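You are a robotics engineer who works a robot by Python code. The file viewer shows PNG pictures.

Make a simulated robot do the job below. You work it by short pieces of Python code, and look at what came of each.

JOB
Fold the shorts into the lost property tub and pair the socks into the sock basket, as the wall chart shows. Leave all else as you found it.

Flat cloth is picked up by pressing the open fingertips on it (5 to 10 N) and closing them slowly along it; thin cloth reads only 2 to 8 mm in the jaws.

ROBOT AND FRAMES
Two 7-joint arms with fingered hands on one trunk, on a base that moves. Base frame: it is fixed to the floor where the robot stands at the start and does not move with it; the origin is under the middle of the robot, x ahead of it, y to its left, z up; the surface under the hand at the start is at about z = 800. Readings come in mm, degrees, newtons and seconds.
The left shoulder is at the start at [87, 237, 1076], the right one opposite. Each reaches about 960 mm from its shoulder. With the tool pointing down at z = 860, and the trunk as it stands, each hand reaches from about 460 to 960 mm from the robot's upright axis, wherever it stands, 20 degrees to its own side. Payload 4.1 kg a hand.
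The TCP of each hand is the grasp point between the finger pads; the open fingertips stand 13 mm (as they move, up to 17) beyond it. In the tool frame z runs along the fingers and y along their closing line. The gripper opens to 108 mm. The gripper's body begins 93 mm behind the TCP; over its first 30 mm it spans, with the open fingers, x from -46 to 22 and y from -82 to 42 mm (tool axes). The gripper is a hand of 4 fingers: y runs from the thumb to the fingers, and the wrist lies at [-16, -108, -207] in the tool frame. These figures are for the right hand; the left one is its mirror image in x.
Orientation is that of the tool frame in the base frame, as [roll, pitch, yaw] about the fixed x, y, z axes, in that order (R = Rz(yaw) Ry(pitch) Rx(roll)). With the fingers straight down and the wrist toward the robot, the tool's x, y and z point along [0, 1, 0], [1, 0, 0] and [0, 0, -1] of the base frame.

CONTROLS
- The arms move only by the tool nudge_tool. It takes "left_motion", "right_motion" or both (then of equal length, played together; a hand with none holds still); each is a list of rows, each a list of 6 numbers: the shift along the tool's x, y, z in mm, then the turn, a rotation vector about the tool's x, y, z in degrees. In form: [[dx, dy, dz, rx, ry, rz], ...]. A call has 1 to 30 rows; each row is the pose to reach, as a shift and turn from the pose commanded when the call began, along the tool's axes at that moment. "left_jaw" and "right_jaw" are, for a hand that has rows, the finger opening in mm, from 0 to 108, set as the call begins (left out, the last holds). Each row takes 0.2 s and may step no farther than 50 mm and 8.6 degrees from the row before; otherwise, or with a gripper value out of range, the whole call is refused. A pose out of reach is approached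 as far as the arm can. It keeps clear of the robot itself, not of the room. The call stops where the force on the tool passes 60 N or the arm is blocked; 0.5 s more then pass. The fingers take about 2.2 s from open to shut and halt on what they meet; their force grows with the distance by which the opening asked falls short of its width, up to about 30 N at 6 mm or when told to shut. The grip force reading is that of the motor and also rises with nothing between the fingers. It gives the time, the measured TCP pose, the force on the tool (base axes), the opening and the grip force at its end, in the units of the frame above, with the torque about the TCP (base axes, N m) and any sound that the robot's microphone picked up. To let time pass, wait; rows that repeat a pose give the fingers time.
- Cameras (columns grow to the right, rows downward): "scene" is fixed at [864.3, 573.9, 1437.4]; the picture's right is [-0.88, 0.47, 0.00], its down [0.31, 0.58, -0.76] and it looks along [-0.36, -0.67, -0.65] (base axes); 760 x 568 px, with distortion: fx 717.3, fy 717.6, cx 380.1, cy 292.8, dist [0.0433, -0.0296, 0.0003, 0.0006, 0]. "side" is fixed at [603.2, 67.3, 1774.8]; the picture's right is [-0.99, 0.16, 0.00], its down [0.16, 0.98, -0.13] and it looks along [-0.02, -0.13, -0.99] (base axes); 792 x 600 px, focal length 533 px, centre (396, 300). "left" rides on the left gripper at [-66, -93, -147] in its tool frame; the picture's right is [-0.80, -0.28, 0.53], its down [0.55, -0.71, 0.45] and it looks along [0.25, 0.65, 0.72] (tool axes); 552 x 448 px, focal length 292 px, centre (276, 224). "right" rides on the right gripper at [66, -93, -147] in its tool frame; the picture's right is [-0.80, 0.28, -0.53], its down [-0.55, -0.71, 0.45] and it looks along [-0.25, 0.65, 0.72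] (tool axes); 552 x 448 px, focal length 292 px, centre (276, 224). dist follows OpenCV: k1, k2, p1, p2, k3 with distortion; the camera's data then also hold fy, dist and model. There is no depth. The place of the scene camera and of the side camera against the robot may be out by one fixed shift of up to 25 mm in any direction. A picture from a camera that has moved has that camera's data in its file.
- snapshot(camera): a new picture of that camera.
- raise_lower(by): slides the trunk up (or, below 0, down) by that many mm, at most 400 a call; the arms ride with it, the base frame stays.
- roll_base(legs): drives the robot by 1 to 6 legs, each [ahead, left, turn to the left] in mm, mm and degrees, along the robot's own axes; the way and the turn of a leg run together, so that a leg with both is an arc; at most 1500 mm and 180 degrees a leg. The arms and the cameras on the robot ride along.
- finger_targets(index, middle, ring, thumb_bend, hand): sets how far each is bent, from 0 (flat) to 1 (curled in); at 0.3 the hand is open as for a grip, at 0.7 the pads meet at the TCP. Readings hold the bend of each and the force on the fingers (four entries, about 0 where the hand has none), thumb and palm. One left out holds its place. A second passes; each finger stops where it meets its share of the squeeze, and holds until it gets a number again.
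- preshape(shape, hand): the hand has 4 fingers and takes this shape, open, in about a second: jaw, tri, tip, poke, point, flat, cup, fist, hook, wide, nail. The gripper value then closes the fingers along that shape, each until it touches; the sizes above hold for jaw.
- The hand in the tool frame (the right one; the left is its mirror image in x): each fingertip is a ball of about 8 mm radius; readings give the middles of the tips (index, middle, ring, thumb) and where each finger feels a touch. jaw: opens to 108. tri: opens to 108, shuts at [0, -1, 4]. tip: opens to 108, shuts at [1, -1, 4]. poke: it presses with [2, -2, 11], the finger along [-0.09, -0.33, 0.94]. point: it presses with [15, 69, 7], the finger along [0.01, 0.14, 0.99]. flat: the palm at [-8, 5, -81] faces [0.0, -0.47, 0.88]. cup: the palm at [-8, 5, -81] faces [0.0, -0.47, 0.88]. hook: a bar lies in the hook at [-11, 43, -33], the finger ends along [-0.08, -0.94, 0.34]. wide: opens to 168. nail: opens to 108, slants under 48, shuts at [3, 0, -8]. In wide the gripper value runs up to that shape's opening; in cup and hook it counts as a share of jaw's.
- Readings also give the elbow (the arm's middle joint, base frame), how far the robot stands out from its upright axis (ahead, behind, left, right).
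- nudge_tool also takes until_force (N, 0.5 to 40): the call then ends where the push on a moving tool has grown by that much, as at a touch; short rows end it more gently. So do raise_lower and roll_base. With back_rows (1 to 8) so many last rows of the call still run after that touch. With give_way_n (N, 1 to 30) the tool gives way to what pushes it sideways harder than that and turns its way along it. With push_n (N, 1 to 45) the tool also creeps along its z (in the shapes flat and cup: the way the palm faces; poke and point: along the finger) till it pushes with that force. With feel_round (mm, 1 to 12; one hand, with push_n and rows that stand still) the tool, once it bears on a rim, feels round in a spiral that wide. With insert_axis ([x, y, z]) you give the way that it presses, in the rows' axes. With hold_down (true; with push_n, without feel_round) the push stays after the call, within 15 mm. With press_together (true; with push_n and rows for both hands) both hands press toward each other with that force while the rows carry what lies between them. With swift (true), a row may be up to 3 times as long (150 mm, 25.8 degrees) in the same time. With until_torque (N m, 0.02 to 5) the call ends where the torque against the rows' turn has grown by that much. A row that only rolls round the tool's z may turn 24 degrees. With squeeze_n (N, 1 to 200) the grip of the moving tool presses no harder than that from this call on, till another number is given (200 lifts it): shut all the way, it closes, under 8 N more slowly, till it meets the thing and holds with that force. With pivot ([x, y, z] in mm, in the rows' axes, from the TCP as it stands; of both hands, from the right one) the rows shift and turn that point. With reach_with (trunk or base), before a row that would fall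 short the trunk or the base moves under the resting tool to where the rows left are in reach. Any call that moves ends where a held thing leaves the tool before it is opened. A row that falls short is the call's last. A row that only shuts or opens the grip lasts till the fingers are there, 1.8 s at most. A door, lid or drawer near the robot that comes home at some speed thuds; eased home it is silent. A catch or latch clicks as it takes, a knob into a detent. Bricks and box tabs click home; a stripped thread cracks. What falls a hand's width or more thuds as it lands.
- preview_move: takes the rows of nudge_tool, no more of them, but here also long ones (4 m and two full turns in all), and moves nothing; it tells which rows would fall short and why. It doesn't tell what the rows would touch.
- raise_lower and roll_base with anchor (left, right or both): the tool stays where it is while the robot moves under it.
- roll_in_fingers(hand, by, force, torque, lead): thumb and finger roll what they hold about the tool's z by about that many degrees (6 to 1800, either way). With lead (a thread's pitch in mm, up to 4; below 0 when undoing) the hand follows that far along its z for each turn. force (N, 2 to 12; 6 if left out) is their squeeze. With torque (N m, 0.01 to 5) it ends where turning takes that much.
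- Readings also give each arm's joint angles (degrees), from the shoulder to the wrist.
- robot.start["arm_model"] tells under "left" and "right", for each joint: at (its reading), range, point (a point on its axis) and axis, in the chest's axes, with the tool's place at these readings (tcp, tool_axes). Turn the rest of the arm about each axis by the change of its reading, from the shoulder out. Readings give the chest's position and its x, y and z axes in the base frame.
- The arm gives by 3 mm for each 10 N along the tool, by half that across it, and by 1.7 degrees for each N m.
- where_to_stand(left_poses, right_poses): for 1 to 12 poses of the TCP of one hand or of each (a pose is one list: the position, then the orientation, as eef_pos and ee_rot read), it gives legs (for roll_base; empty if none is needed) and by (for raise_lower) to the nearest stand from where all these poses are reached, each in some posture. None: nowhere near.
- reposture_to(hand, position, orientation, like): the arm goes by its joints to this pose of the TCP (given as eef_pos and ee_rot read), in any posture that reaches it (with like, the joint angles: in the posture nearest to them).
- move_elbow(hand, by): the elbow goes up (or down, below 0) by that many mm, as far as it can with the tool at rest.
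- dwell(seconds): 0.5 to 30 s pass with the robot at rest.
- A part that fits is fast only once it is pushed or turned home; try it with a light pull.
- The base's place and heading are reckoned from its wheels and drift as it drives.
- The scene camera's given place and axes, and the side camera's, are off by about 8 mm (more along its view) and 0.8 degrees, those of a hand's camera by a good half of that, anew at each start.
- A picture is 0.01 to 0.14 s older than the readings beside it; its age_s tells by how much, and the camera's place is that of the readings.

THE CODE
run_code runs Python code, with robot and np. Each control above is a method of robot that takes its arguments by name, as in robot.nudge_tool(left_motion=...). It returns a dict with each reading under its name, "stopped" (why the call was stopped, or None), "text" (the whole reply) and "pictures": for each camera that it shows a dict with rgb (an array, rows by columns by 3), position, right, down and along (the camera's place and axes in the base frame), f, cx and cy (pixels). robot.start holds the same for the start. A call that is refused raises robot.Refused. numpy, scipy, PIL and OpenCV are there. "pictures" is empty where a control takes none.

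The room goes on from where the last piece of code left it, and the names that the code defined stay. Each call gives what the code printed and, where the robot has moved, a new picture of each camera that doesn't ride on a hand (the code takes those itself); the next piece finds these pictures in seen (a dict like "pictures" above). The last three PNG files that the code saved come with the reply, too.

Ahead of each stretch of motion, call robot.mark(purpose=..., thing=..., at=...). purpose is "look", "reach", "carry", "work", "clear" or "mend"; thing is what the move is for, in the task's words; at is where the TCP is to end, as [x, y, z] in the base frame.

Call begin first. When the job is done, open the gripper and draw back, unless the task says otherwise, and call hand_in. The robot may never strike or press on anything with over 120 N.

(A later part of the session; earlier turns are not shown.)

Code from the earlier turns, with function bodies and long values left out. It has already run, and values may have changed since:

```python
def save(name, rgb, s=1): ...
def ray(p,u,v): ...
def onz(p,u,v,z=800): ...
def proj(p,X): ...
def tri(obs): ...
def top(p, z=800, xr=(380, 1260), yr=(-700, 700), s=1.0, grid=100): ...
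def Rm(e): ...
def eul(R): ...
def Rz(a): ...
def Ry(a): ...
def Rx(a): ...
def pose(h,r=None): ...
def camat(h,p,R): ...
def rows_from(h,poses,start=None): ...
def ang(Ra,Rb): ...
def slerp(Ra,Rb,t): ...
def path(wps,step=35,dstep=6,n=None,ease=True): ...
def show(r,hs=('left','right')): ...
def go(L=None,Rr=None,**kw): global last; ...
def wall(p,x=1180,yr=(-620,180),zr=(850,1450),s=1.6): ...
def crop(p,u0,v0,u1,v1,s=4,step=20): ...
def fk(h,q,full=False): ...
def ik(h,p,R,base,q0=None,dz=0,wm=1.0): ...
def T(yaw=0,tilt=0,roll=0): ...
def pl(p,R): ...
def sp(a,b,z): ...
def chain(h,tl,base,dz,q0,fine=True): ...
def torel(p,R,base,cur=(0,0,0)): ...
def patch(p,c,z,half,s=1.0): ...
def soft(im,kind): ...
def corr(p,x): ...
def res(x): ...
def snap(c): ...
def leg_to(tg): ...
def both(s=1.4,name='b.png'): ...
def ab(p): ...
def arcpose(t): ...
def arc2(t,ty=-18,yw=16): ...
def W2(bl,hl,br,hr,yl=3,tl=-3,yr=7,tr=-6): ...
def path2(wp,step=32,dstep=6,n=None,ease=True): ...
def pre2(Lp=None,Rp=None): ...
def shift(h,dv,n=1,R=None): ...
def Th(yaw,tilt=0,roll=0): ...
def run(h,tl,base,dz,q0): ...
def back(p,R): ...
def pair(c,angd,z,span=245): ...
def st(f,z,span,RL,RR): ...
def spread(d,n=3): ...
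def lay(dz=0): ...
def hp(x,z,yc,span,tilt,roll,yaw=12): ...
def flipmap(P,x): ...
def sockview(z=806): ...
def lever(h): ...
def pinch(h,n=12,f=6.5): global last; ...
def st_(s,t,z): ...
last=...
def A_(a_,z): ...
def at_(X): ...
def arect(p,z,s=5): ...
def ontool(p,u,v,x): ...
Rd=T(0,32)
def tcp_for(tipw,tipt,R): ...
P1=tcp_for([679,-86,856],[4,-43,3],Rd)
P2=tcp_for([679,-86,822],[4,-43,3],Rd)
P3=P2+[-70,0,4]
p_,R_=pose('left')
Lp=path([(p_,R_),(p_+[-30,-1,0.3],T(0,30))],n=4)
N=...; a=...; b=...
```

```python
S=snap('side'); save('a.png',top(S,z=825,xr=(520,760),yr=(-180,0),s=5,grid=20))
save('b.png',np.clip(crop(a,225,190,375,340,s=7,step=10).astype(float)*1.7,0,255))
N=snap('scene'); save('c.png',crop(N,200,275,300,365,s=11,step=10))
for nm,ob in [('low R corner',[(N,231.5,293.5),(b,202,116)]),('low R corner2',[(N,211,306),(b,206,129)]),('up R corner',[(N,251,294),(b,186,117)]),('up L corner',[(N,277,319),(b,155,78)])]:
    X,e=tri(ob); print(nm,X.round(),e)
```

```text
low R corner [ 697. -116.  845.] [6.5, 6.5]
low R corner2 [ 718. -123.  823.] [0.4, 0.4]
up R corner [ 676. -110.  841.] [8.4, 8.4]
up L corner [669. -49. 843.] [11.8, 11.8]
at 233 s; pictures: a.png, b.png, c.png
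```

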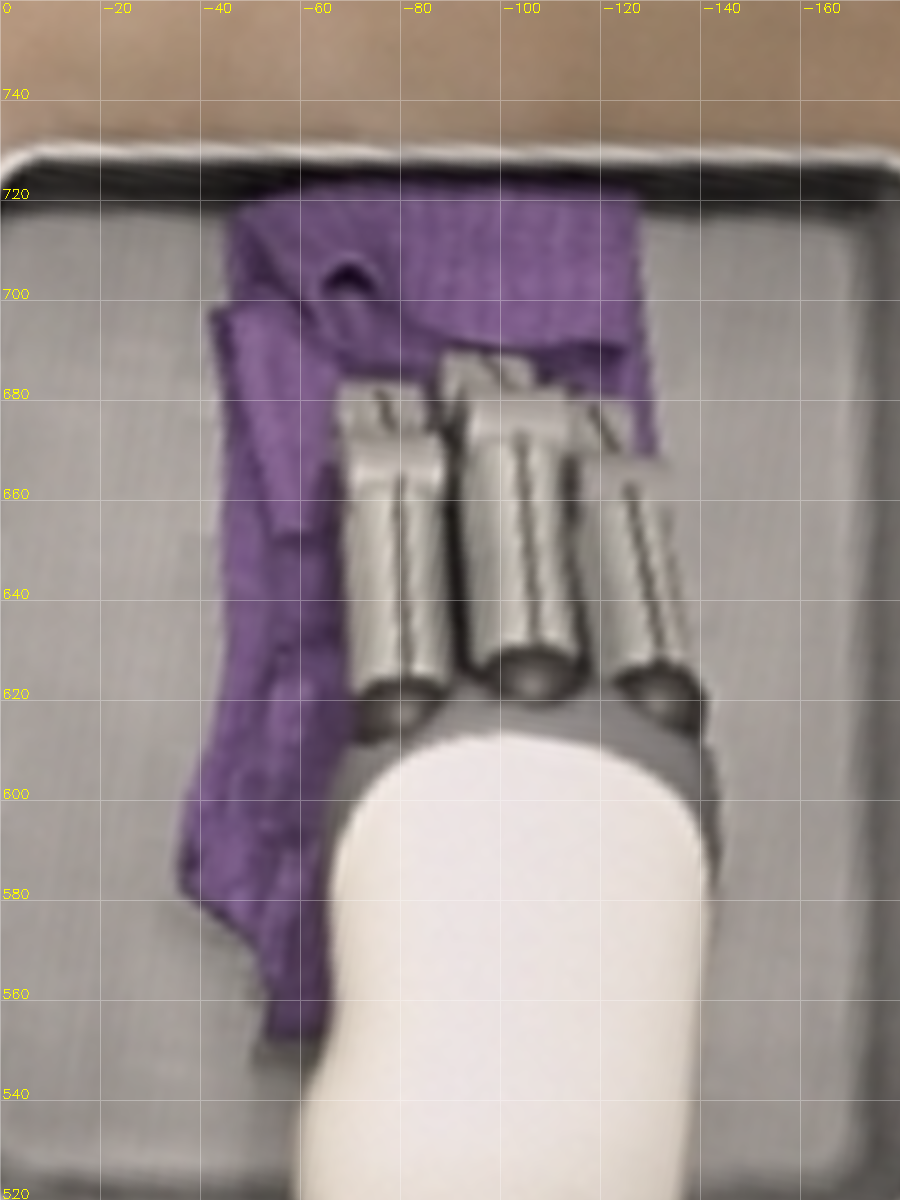

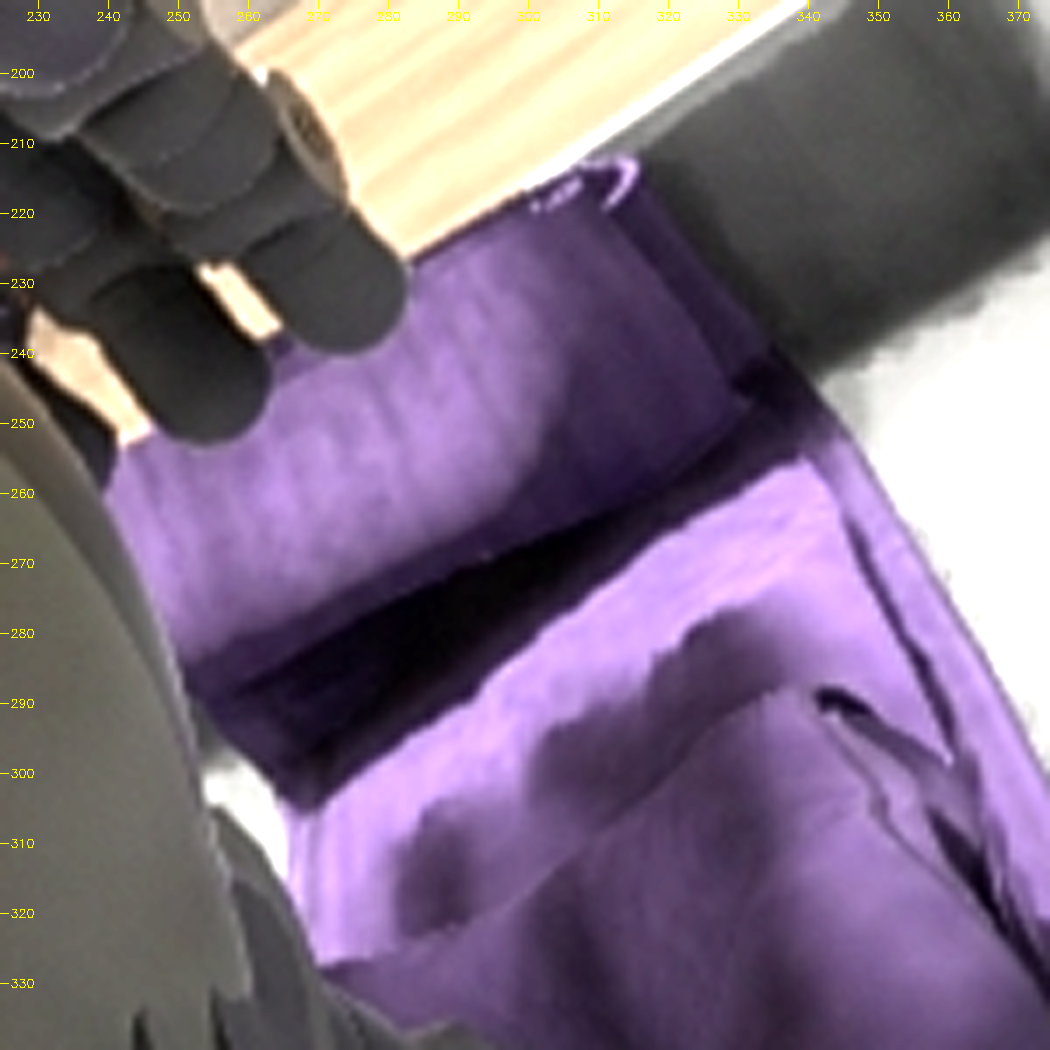

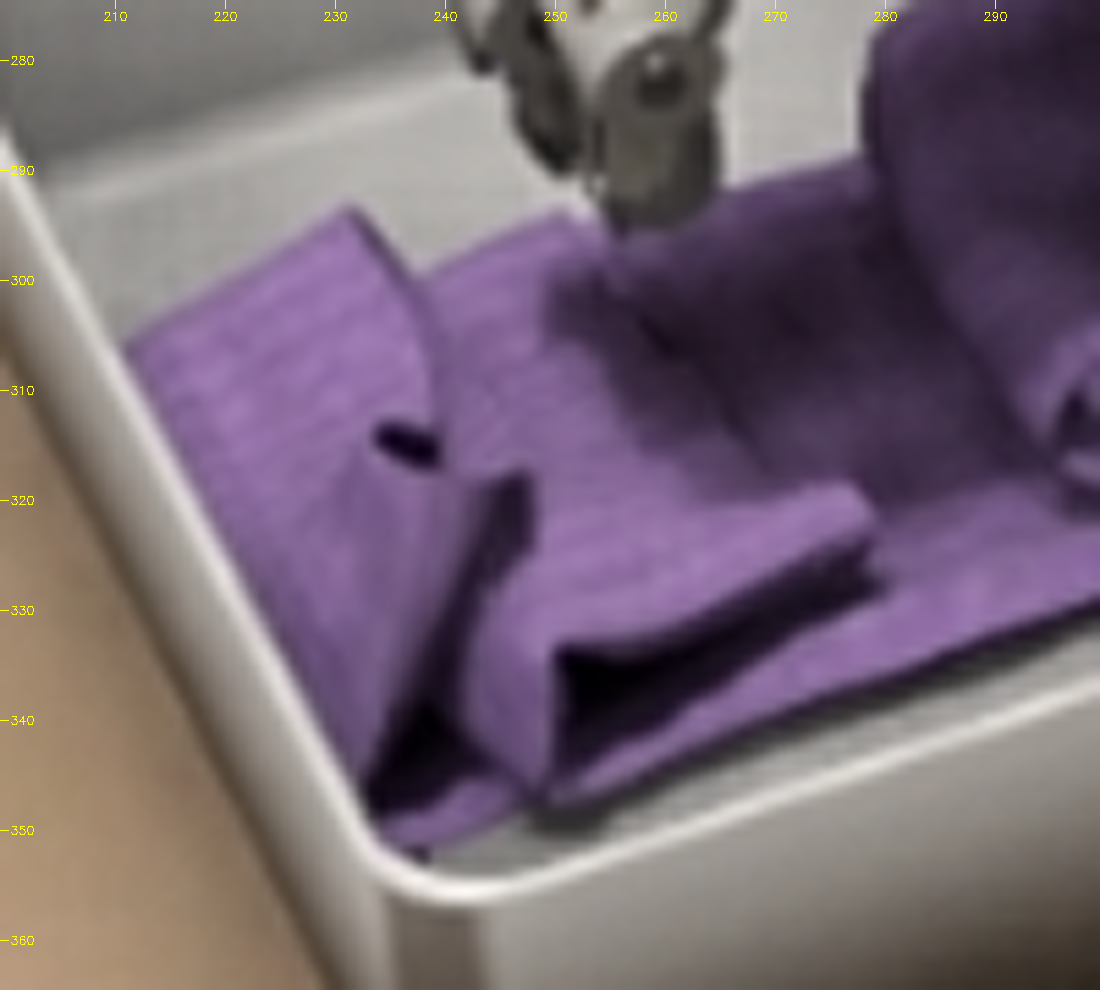

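```python
a=snap('left'); b=snap('right'); N=snap('scene'); S=snap('side')
save('b.png',np.clip(crop(a,225,190,375,340,s=7,step=10).astype(float)*1.7,0,255))
save('c.png',np.clip(crop(b,100,60,240,170,s=8,step=10).astype(float)*1.5,0,255))
save('a.png',crop(N,200,275,300,365,s=11,step=10))
```

```text
at 233 s; pictures: b.png, c.png, a.png
```

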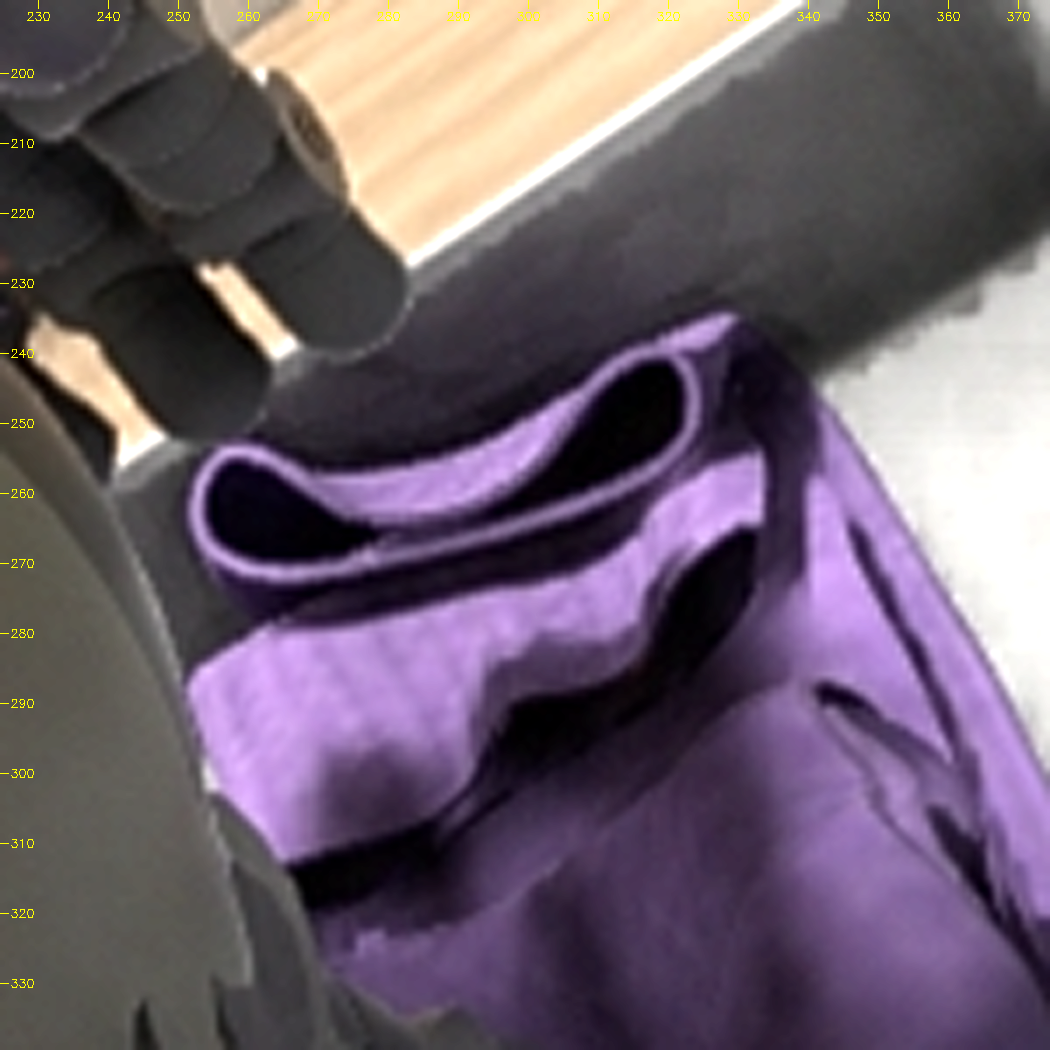

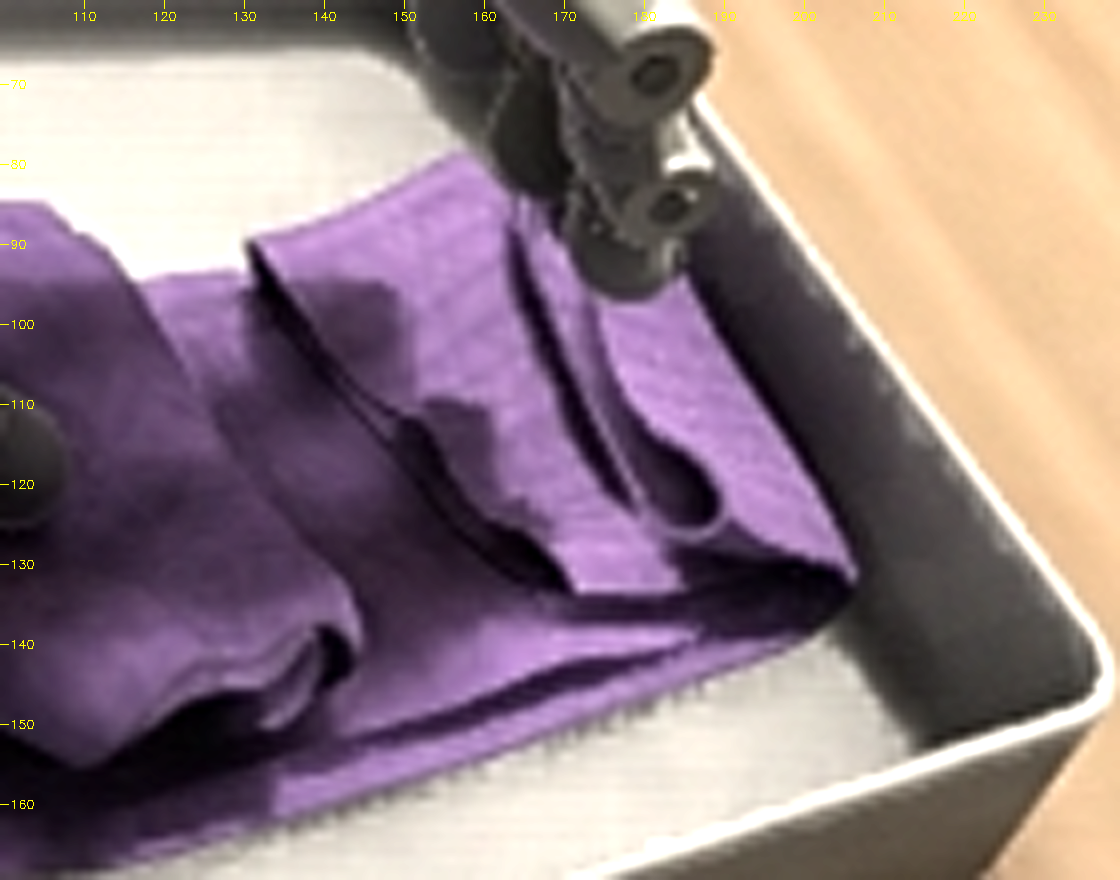

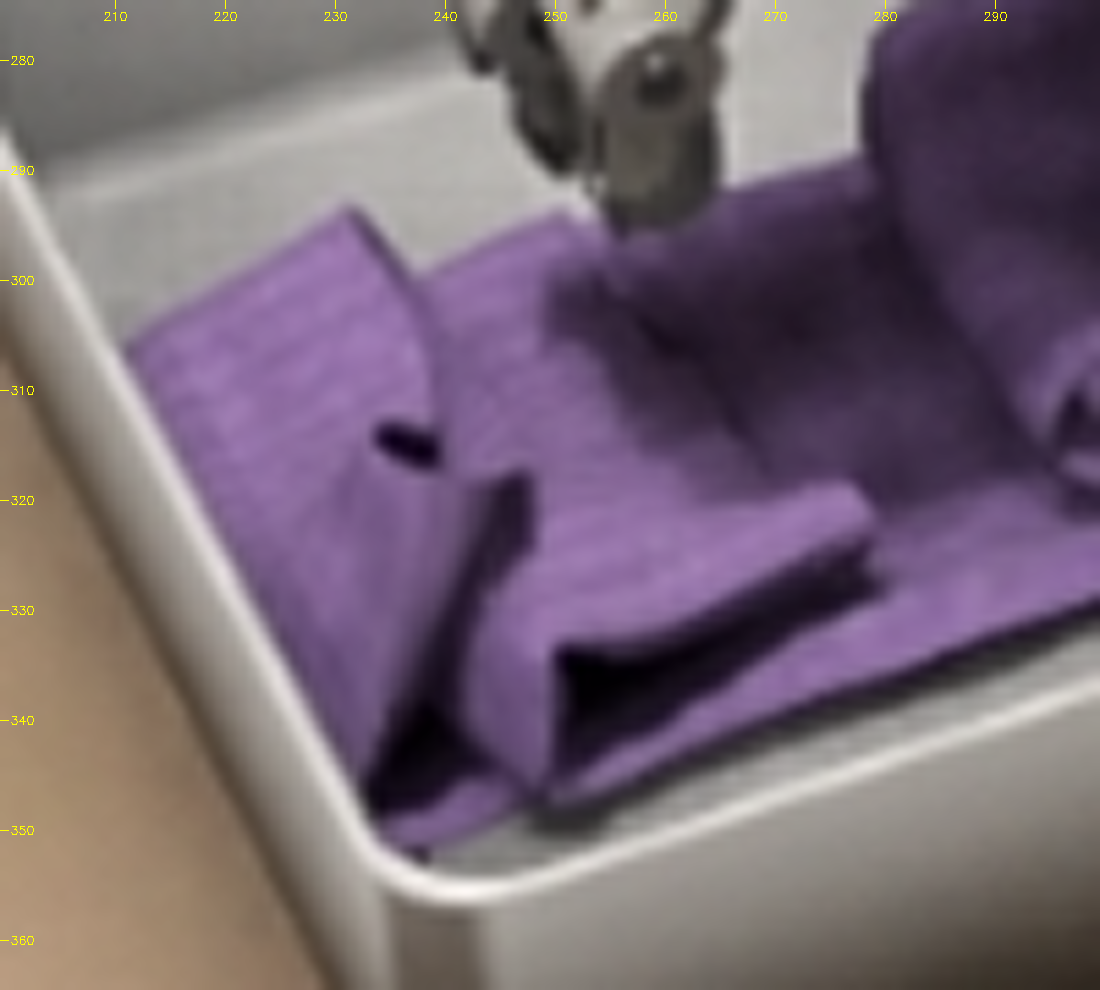

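```python
for nm,ob in [('up L corner',[(N,277,319.5),(b,130.5,89.5)]),('up mid',[(a,288,308),(b,149,112)]),('up gape1',[(a,298,290),(b,151,112)]),('up gape2',[(a,315,285),(b,159,123)]),('up gape3',[(a,323,270),(b,166,127)]),('up R',[(a,333,266),(b,171,133),(N,251,294)]),
              ('low R',[(a,323,243),(b,188,125),(N,231.5,293.5)]),('low L',[(a,253,260),(N,241,317)]),('low mid',[(a,285,265),(b,173,108)]),('low fold R',[(a,330,235),(b,206,131),(N,211,306)]),('up fold L',[(N,248,333),(b,158,79)]),
              ('crease R',[(a,341,288),(b,141,138),(N,279,279)]),('crease L',[(N,296,312),(b,106,85)])]:
    X,e=tri(ob); print(nm,X.round(),e)
p_,R_=pose('left'); print([ (p_+R_@np.array(t_)).round() for t_ in last['left_fingertips']])
print('floor?',tri([(b,213,152),(a,377,224)]))
```

```text
up L corner [654. -53. 829.] [2.1, 2.1]
up mid [670. -69. 809.] [2.0, 2.0]
up gape1 [655. -88. 829.] [1.1, 1.1]
up gape2 [661. -99. 821.] [0.7, 0.7]
up gape3 [ 660. -112.  828.] [0.5, 0.5]
up R [ 665. -119.  825.] [0.8, 0.9, 1.4]
low R [ 688. -119.  834.] [1.1, 2.1, 2.9]
low L [699. -59. 849.] [1.2, 1.2]
low mid [685. -86. 834.] [3.4, 3.4]
low fold R [ 717. -124.  821.] [0.8, 0.6, 0.9]
up fold L [696. -44. 832.] [1.3, 1.3]
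crease R [ 623. -122.  833.] [0.7, 2.5, 1.9]
crease L [628. -49. 834.] [3.6, 3.6]
[array([670., -99., 870.]), array([671., -80., 871.]), array([670., -62., 875.]), array([594., -84., 830.])]
floor? (array([ 703.44391869, -159.16596305,  816.74835347]), [4.6, 4.6])
at 233 s; pictures: none, as the robot has not moved
```

```python
Rd=T(0,28); th_=[3,-37,3]
p_,R_=pose('left')
wp=[(p_,R_),(tcp_for([600,-87,852],th_,Rd),Rd),(tcp_for([636,-92,853],th_,Rd),Rd),(tcp_for([643,-93,820],th_,Rd),Rd)]
Lp=path(wp,step=13)
print(len(Lp),wp[-1][0])
if pre2(Lp):
    robot.mark(purpose='reach',thing='socks',at=[float(x) for x in wp[-1][0]])
    go(Lp,left_jaw=58)
    p_,R_=pose('left'); print([ (p_+R_@np.array(t_)).round() for t_ in last['left_fingertips']])
    a=snap('left'); b=snap('right'); N=snap('scene')
    save('b.png',np.clip(crop(a,215,200,415,380,s=6,step=10).astype(float)*1.7,0,255))
    save('c.png',np.clip(crop(b,60,50,240,180,s=6,step=10).astype(float)*1.5,0,255))
    save('a.png',crop(N,190,250,360,365,s=7,step=10))
```

```text
8 [674.26064625 -96.         840.0192906 ]
every row is in reach
t 234.9 stopped None
left pos [675.7, -95.4, 839.7] rot [152.1, 0.3, 90.3] F [0.0, -0.5, -0.1] gap 57.4 grip 0.1 ff [0.0, 0.1, 0.0, 0.0, 0.1, 0.1] elbow [503.7, 255.0, 1036.1] q [61.2, 7.0, -87.6, 73.1, 1.1, -94.9, 113.3]
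[array([ 711., -104.,  853.]), array([710., -87., 854.]), array([708., -68., 856.]), array([645., -92., 820.])]
at 235 s; pictures: scene, side, b.png, c.png, a.png
```

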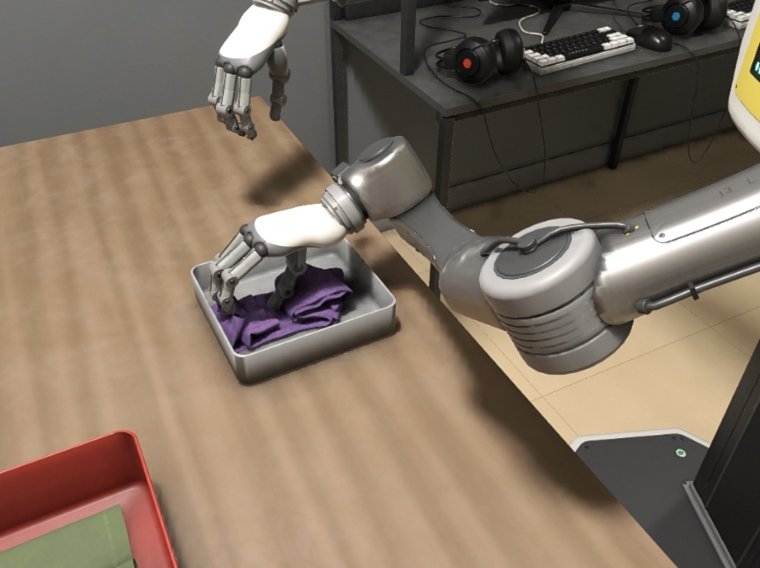

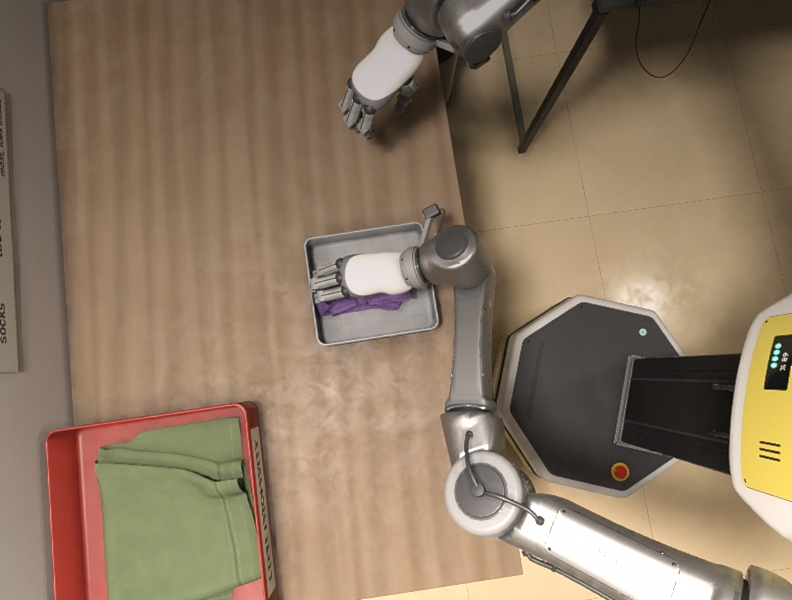

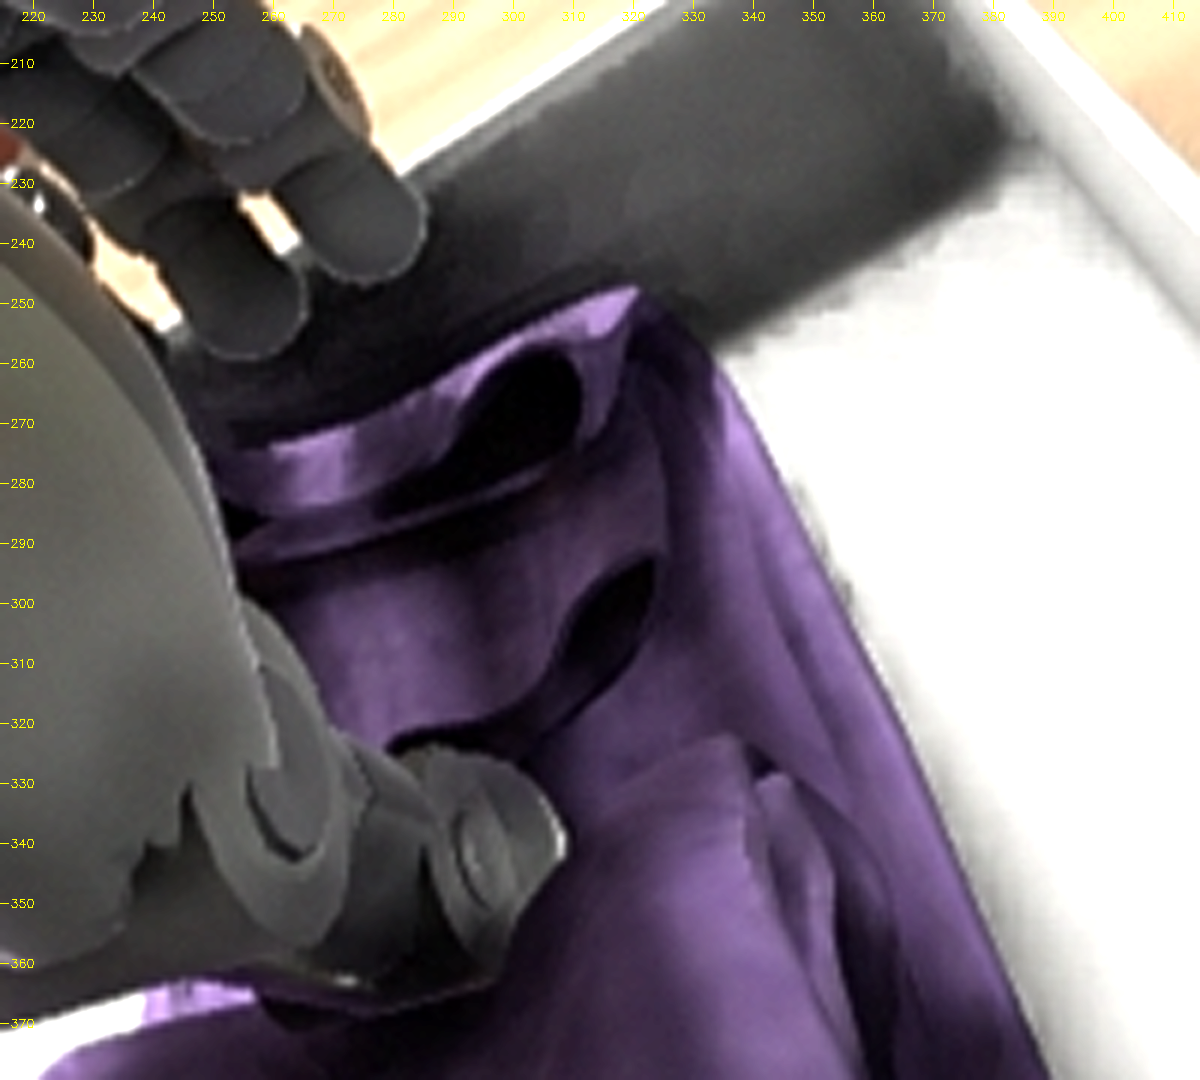

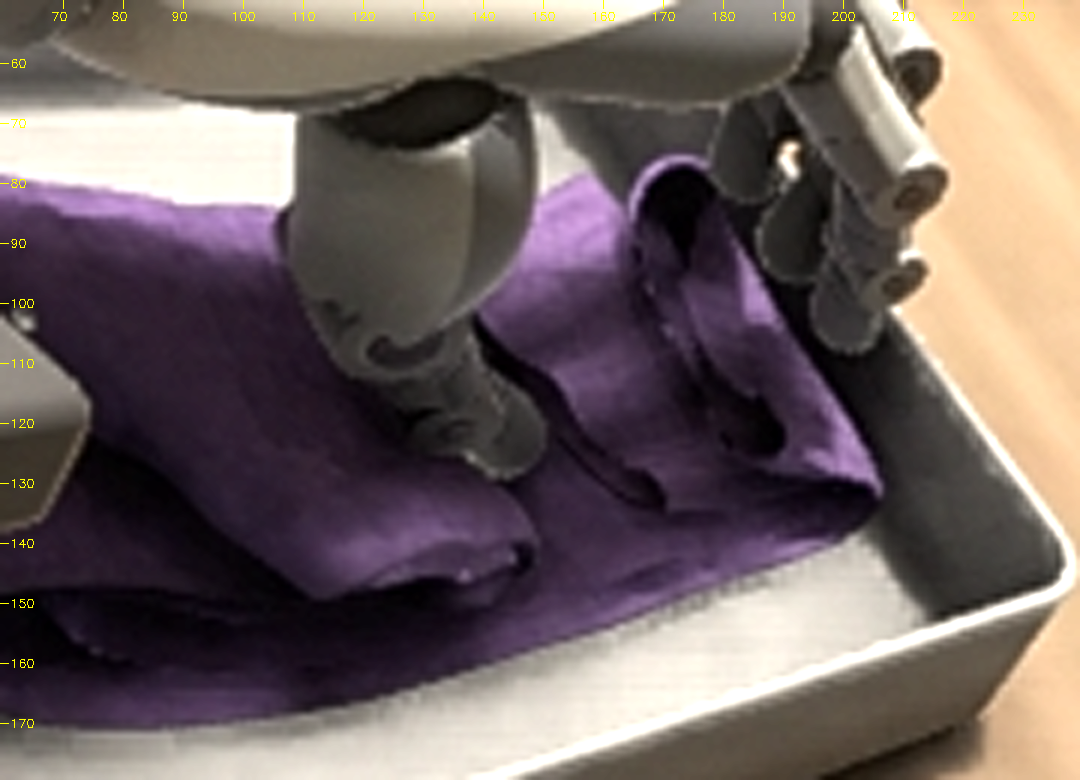

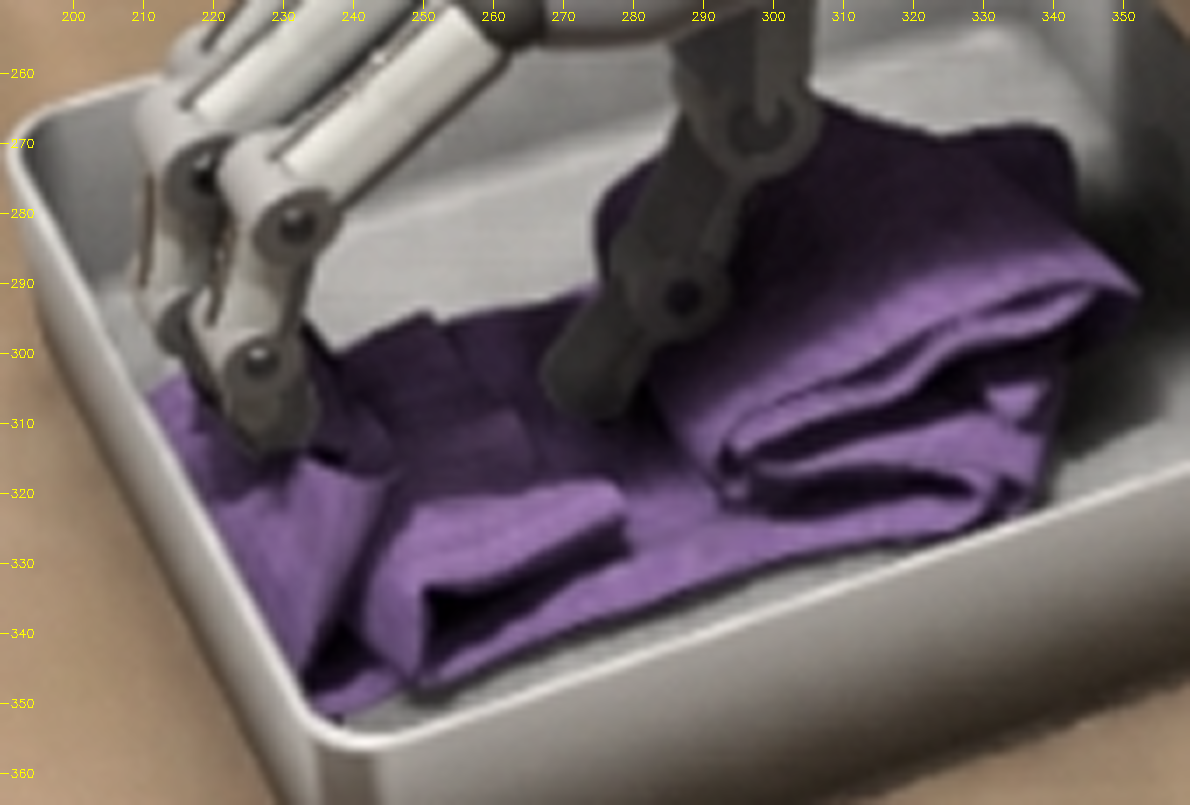

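```python
th_=list(last['left_fingertips'][3])
wp=[pose('left')]+[(tcp_for([x_,-93,z_],th_,T(0,t_)),T(0,t_)) for x_,z_,t_ in [(649,817.8,32),(661,818,37),(667,824,38)]]
Lp=path(wp,n=6)
if pre2(Lp):
    robot.mark(purpose='work',thing='socks',at=[float(x) for x in wp[-1][0]])
    go(Lp)
    p_,R_=pose('left'); print([ (p_+R_@np.array(t_)).round() for t_ in last['left_fingertips']])
    a=snap('left'); b=snap('right'); N=snap('scene')
    save('b.png',np.clip(crop(a,215,200,415,380,s=6,step=10).astype(float)*1.7,0,255))
    save('c.png',np.clip(crop(b,60,50,240,180,s=6,step=10).astype(float)*1.5,0,255))
    save('a.png',crop(N,190,250,360,365,s=7,step=10))
```

```text
every row is in reach
t 236.7 stopped None
left pos [692.5, -97.6, 849.8] rot [142.3, 0.1, 89.9] F [-0.4, -0.3, -0.1] gap 58.1 grip 0.1 ff [0.1, 0.0, 0.0, 0.0, 0.0, 0.0] elbow [501.0, 247.5, 1033.7] q [61.7, 5.7, -91.9, 68.0, -5.7, -95.3, 116.3]
[array([ 725., -106.,  869.]), array([724., -89., 869.]), array([722., -70., 872.]), array([666., -94., 825.])]
at 237 s; pictures: scene, side, b.png, c.png, a.png
```

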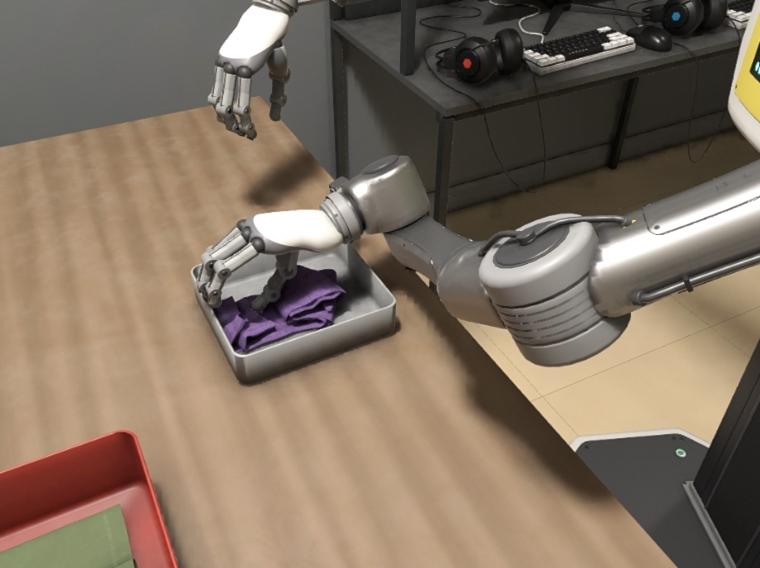

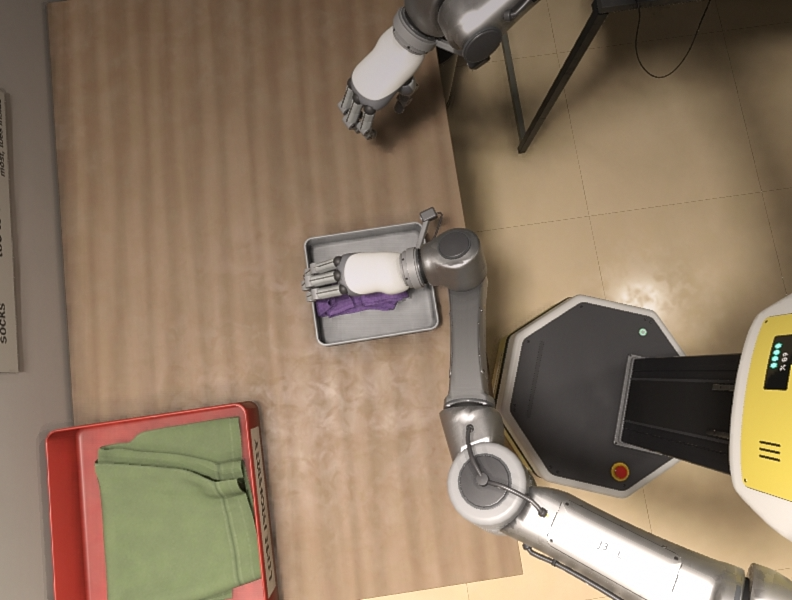

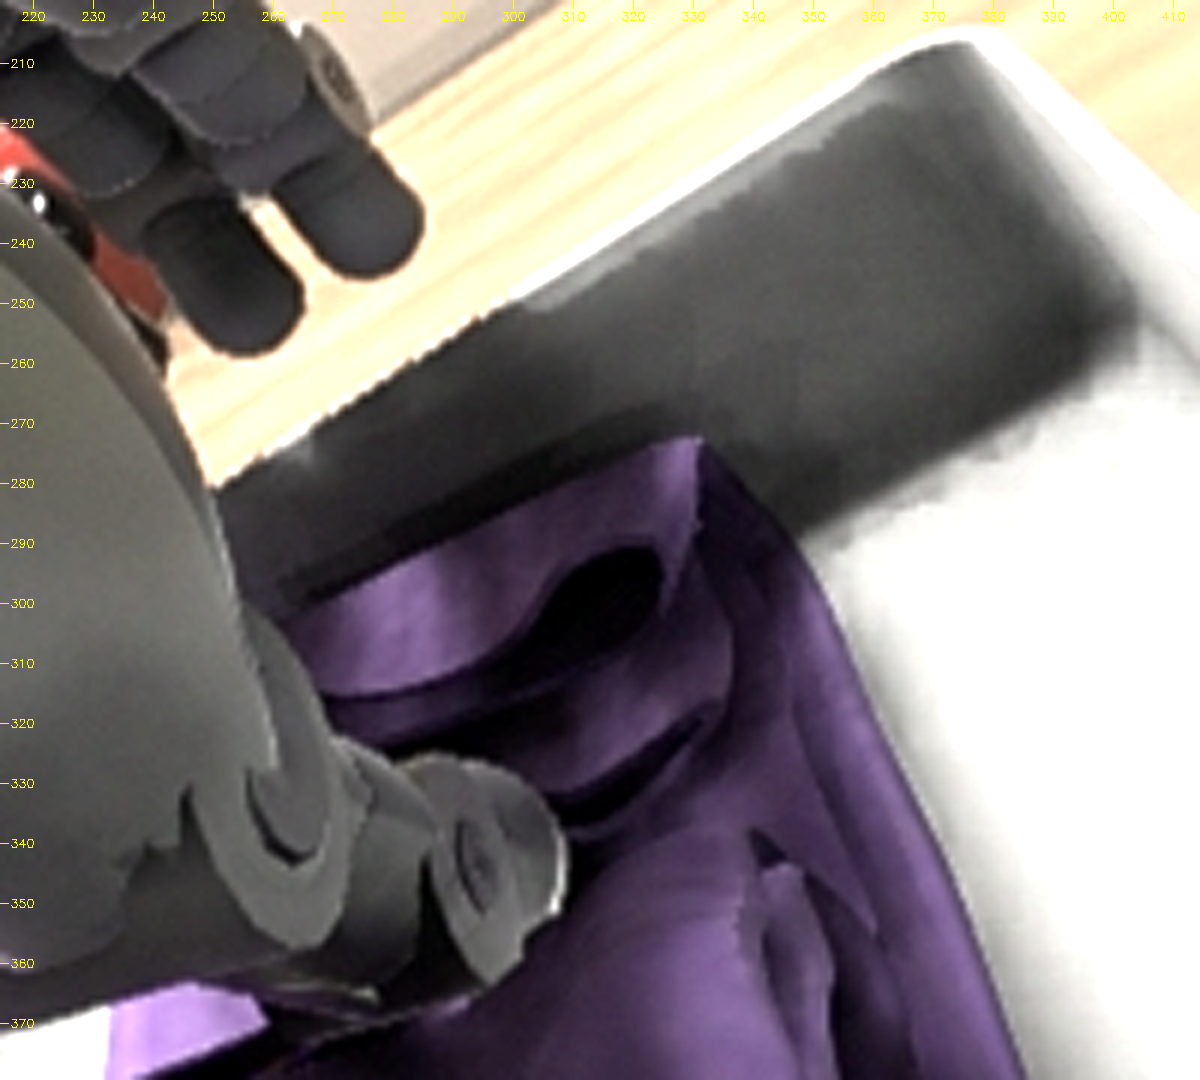

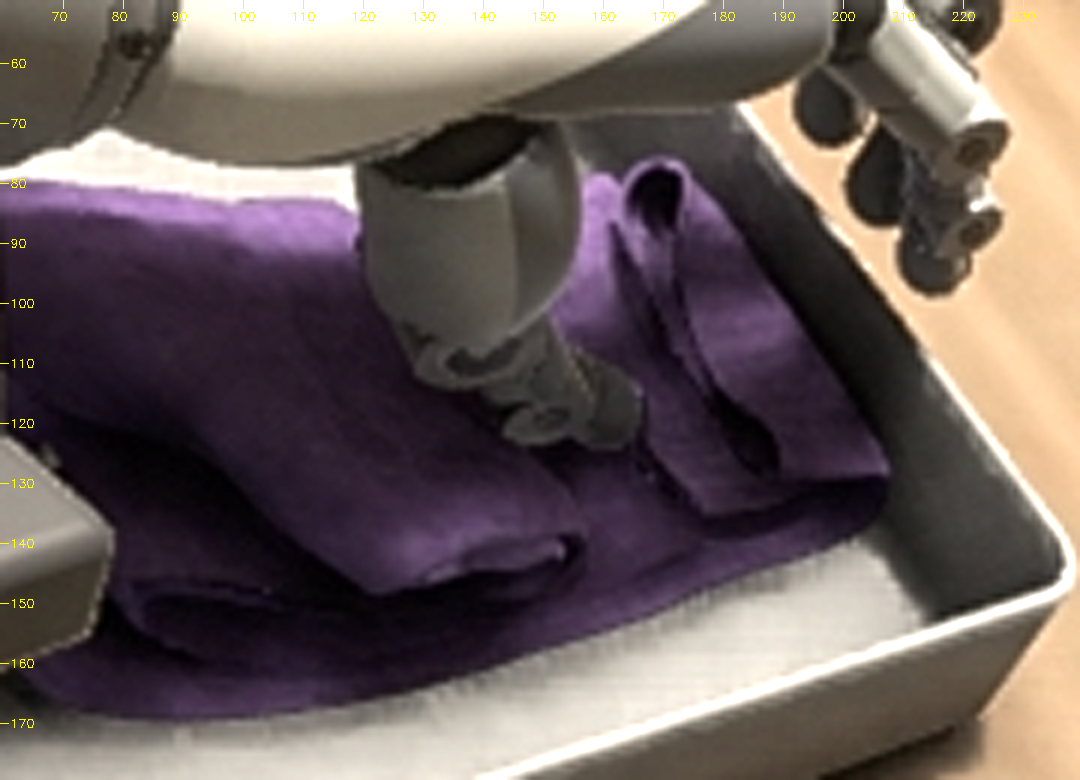

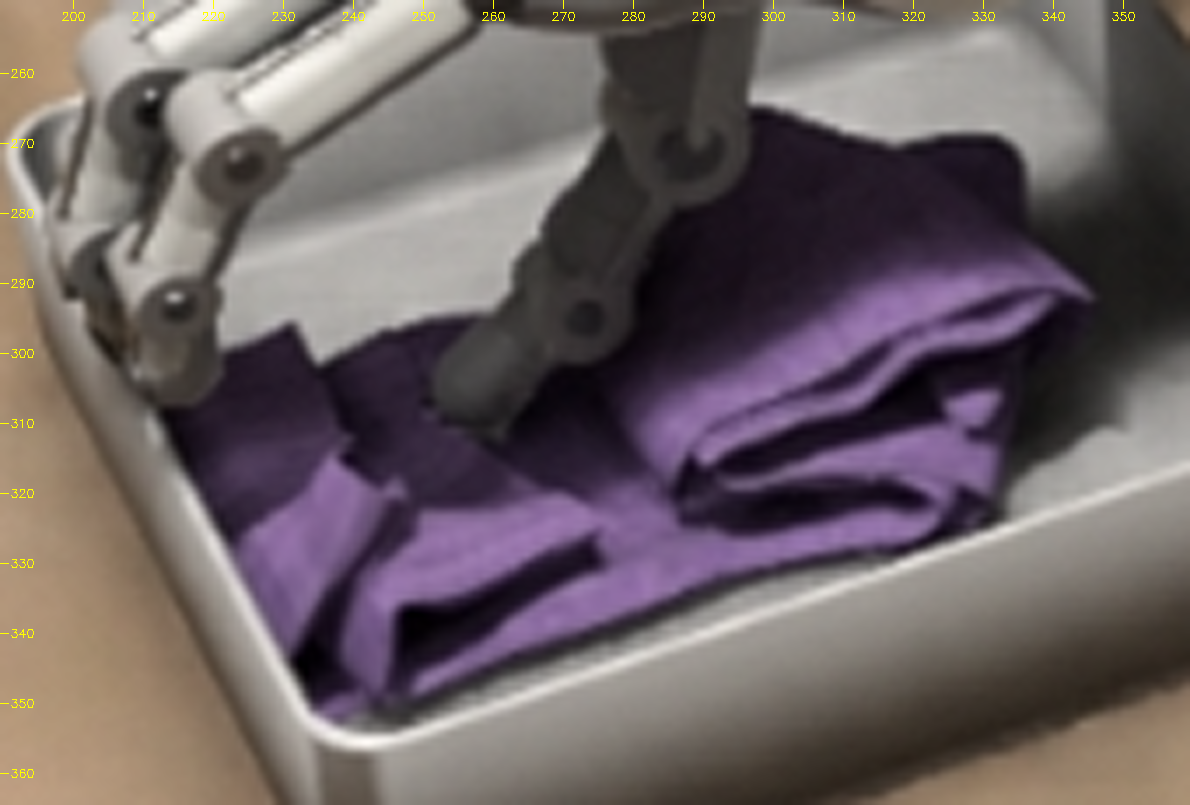

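```python
for nm,ob in [('up R',[(a,331,319),(b,176,135)]),('up lip1',[(a,318,331),(b,170,128)]),('up lip2',[(a,309,334),(b,167,123)]),('up L corner',[(N,274,323),(b,140,89)]),
              ('low R',[(a,324,294),(b,188,126),(N,231.5,296)]),('low midtop',[(a,280,315),(b,174,108)]),('low fold R',[(a,331,273),(b,207,129)]),('crease R',[(a,340,338),(b,154,139)])]:
    X,e=tri(ob); print(nm,X.round(),e)
S=snap('side'); save('a.png',top(S,z=825,xr=(600,760),yr=(-150,-10),s=7,grid=20))
```

```text
up R [ 671. -120.  823.] [1.0, 1.0]
up lip1 [ 671. -108.  821.] [0.1, 0.1]
up lip2 [ 670. -103.  823.] [0.7, 0.7]
up L corner [662. -52. 828.] [1.7, 1.7]
low R [ 689. -119.  830.] [1.3, 1.9, 2.4]
low midtop [685. -90. 834.] [0.5, 0.5]
low fold R [ 716. -125.  827.] [0.3, 0.3]
crease R [ 629. -130.  840.] [0.1, 0.1]
at 237 s; pictures: a.png
```

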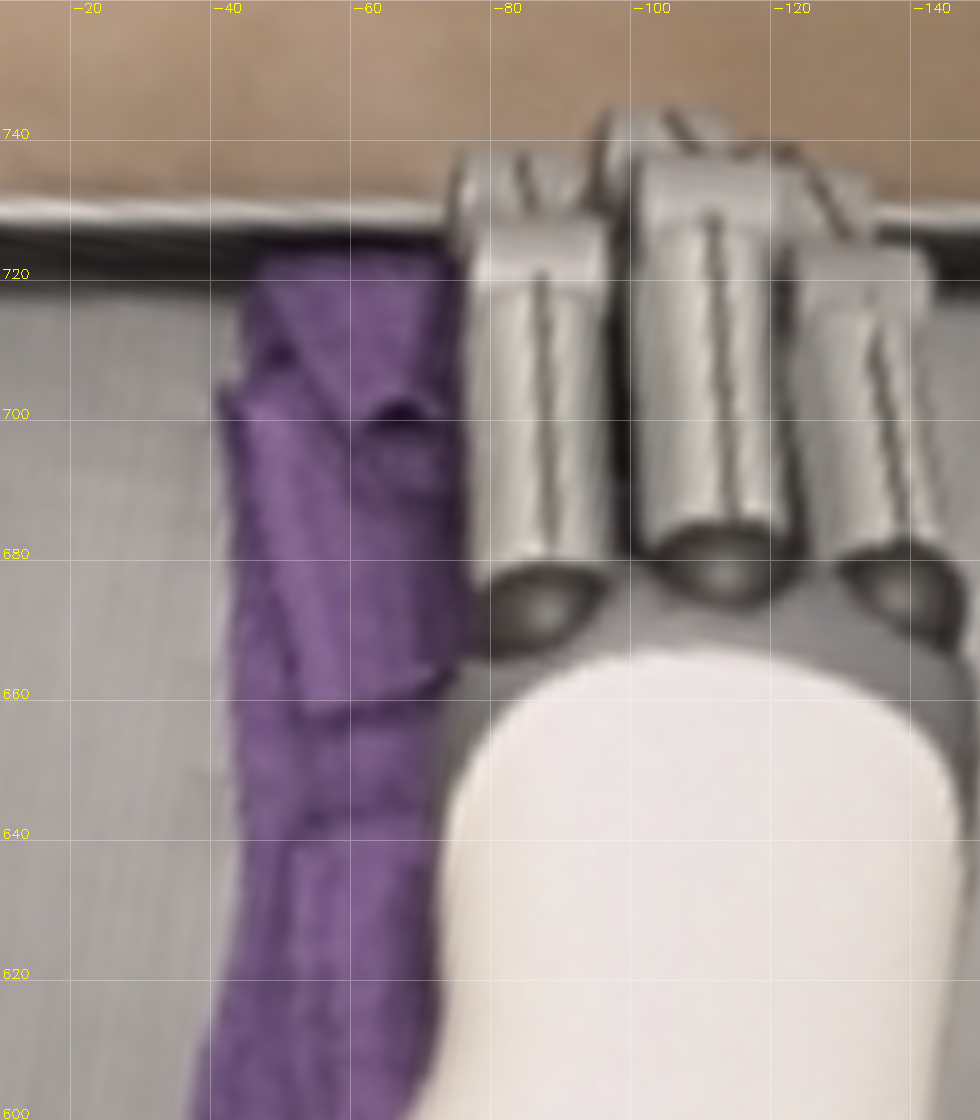

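```python
Pa=np.array([682.5,-95,829.5]); Ra_=T(0,18)
p_,R_=pose('left')
Lp=path([(p_,R_),(np.array([684,-96,842.]),T(0,29)),(Pa,Ra_)],n=5,ease=False)
go(Lp,left_jaw=26)
p_,R_=pose('left'); print([ (p_+R_@np.array(t_)).round() for t_ in last['left_fingertips']])
a=snap('left'); b=snap('right'); N=snap('scene')
save('b.png',np.clip(crop(a,215,200,415,380,s=6,step=10).astype(float)*1.7,0,255))
save('c.png',np.clip(crop(b,60,50,240,180,s=6,step=10).astype(float)*1.5,0,255))
save('a.png',crop(N,190,250,360,365,s=7,step=10))
```

```text
t 238.1 stopped None
left pos [680.2, -94.2, 827.8] rot [162.0, -0.3, 89.9] F [-0.2, 0.0, 0.5] gap 26.0 grip 0.0 ff [0.0, 0.0, 0.1, 0.0, 0.0, 0.0] elbow [511.6, 260.5, 1039.4] q [61.3, 8.3, -82.9, 73.4, 8.9, -90.7, 108.4]
[array([ 696., -102.,  830.]), array([698., -85., 831.]), array([698., -66., 833.]), array([665., -94., 820.])]
at 238 s; pictures: scene, side, b.png, c.png, a.png
```

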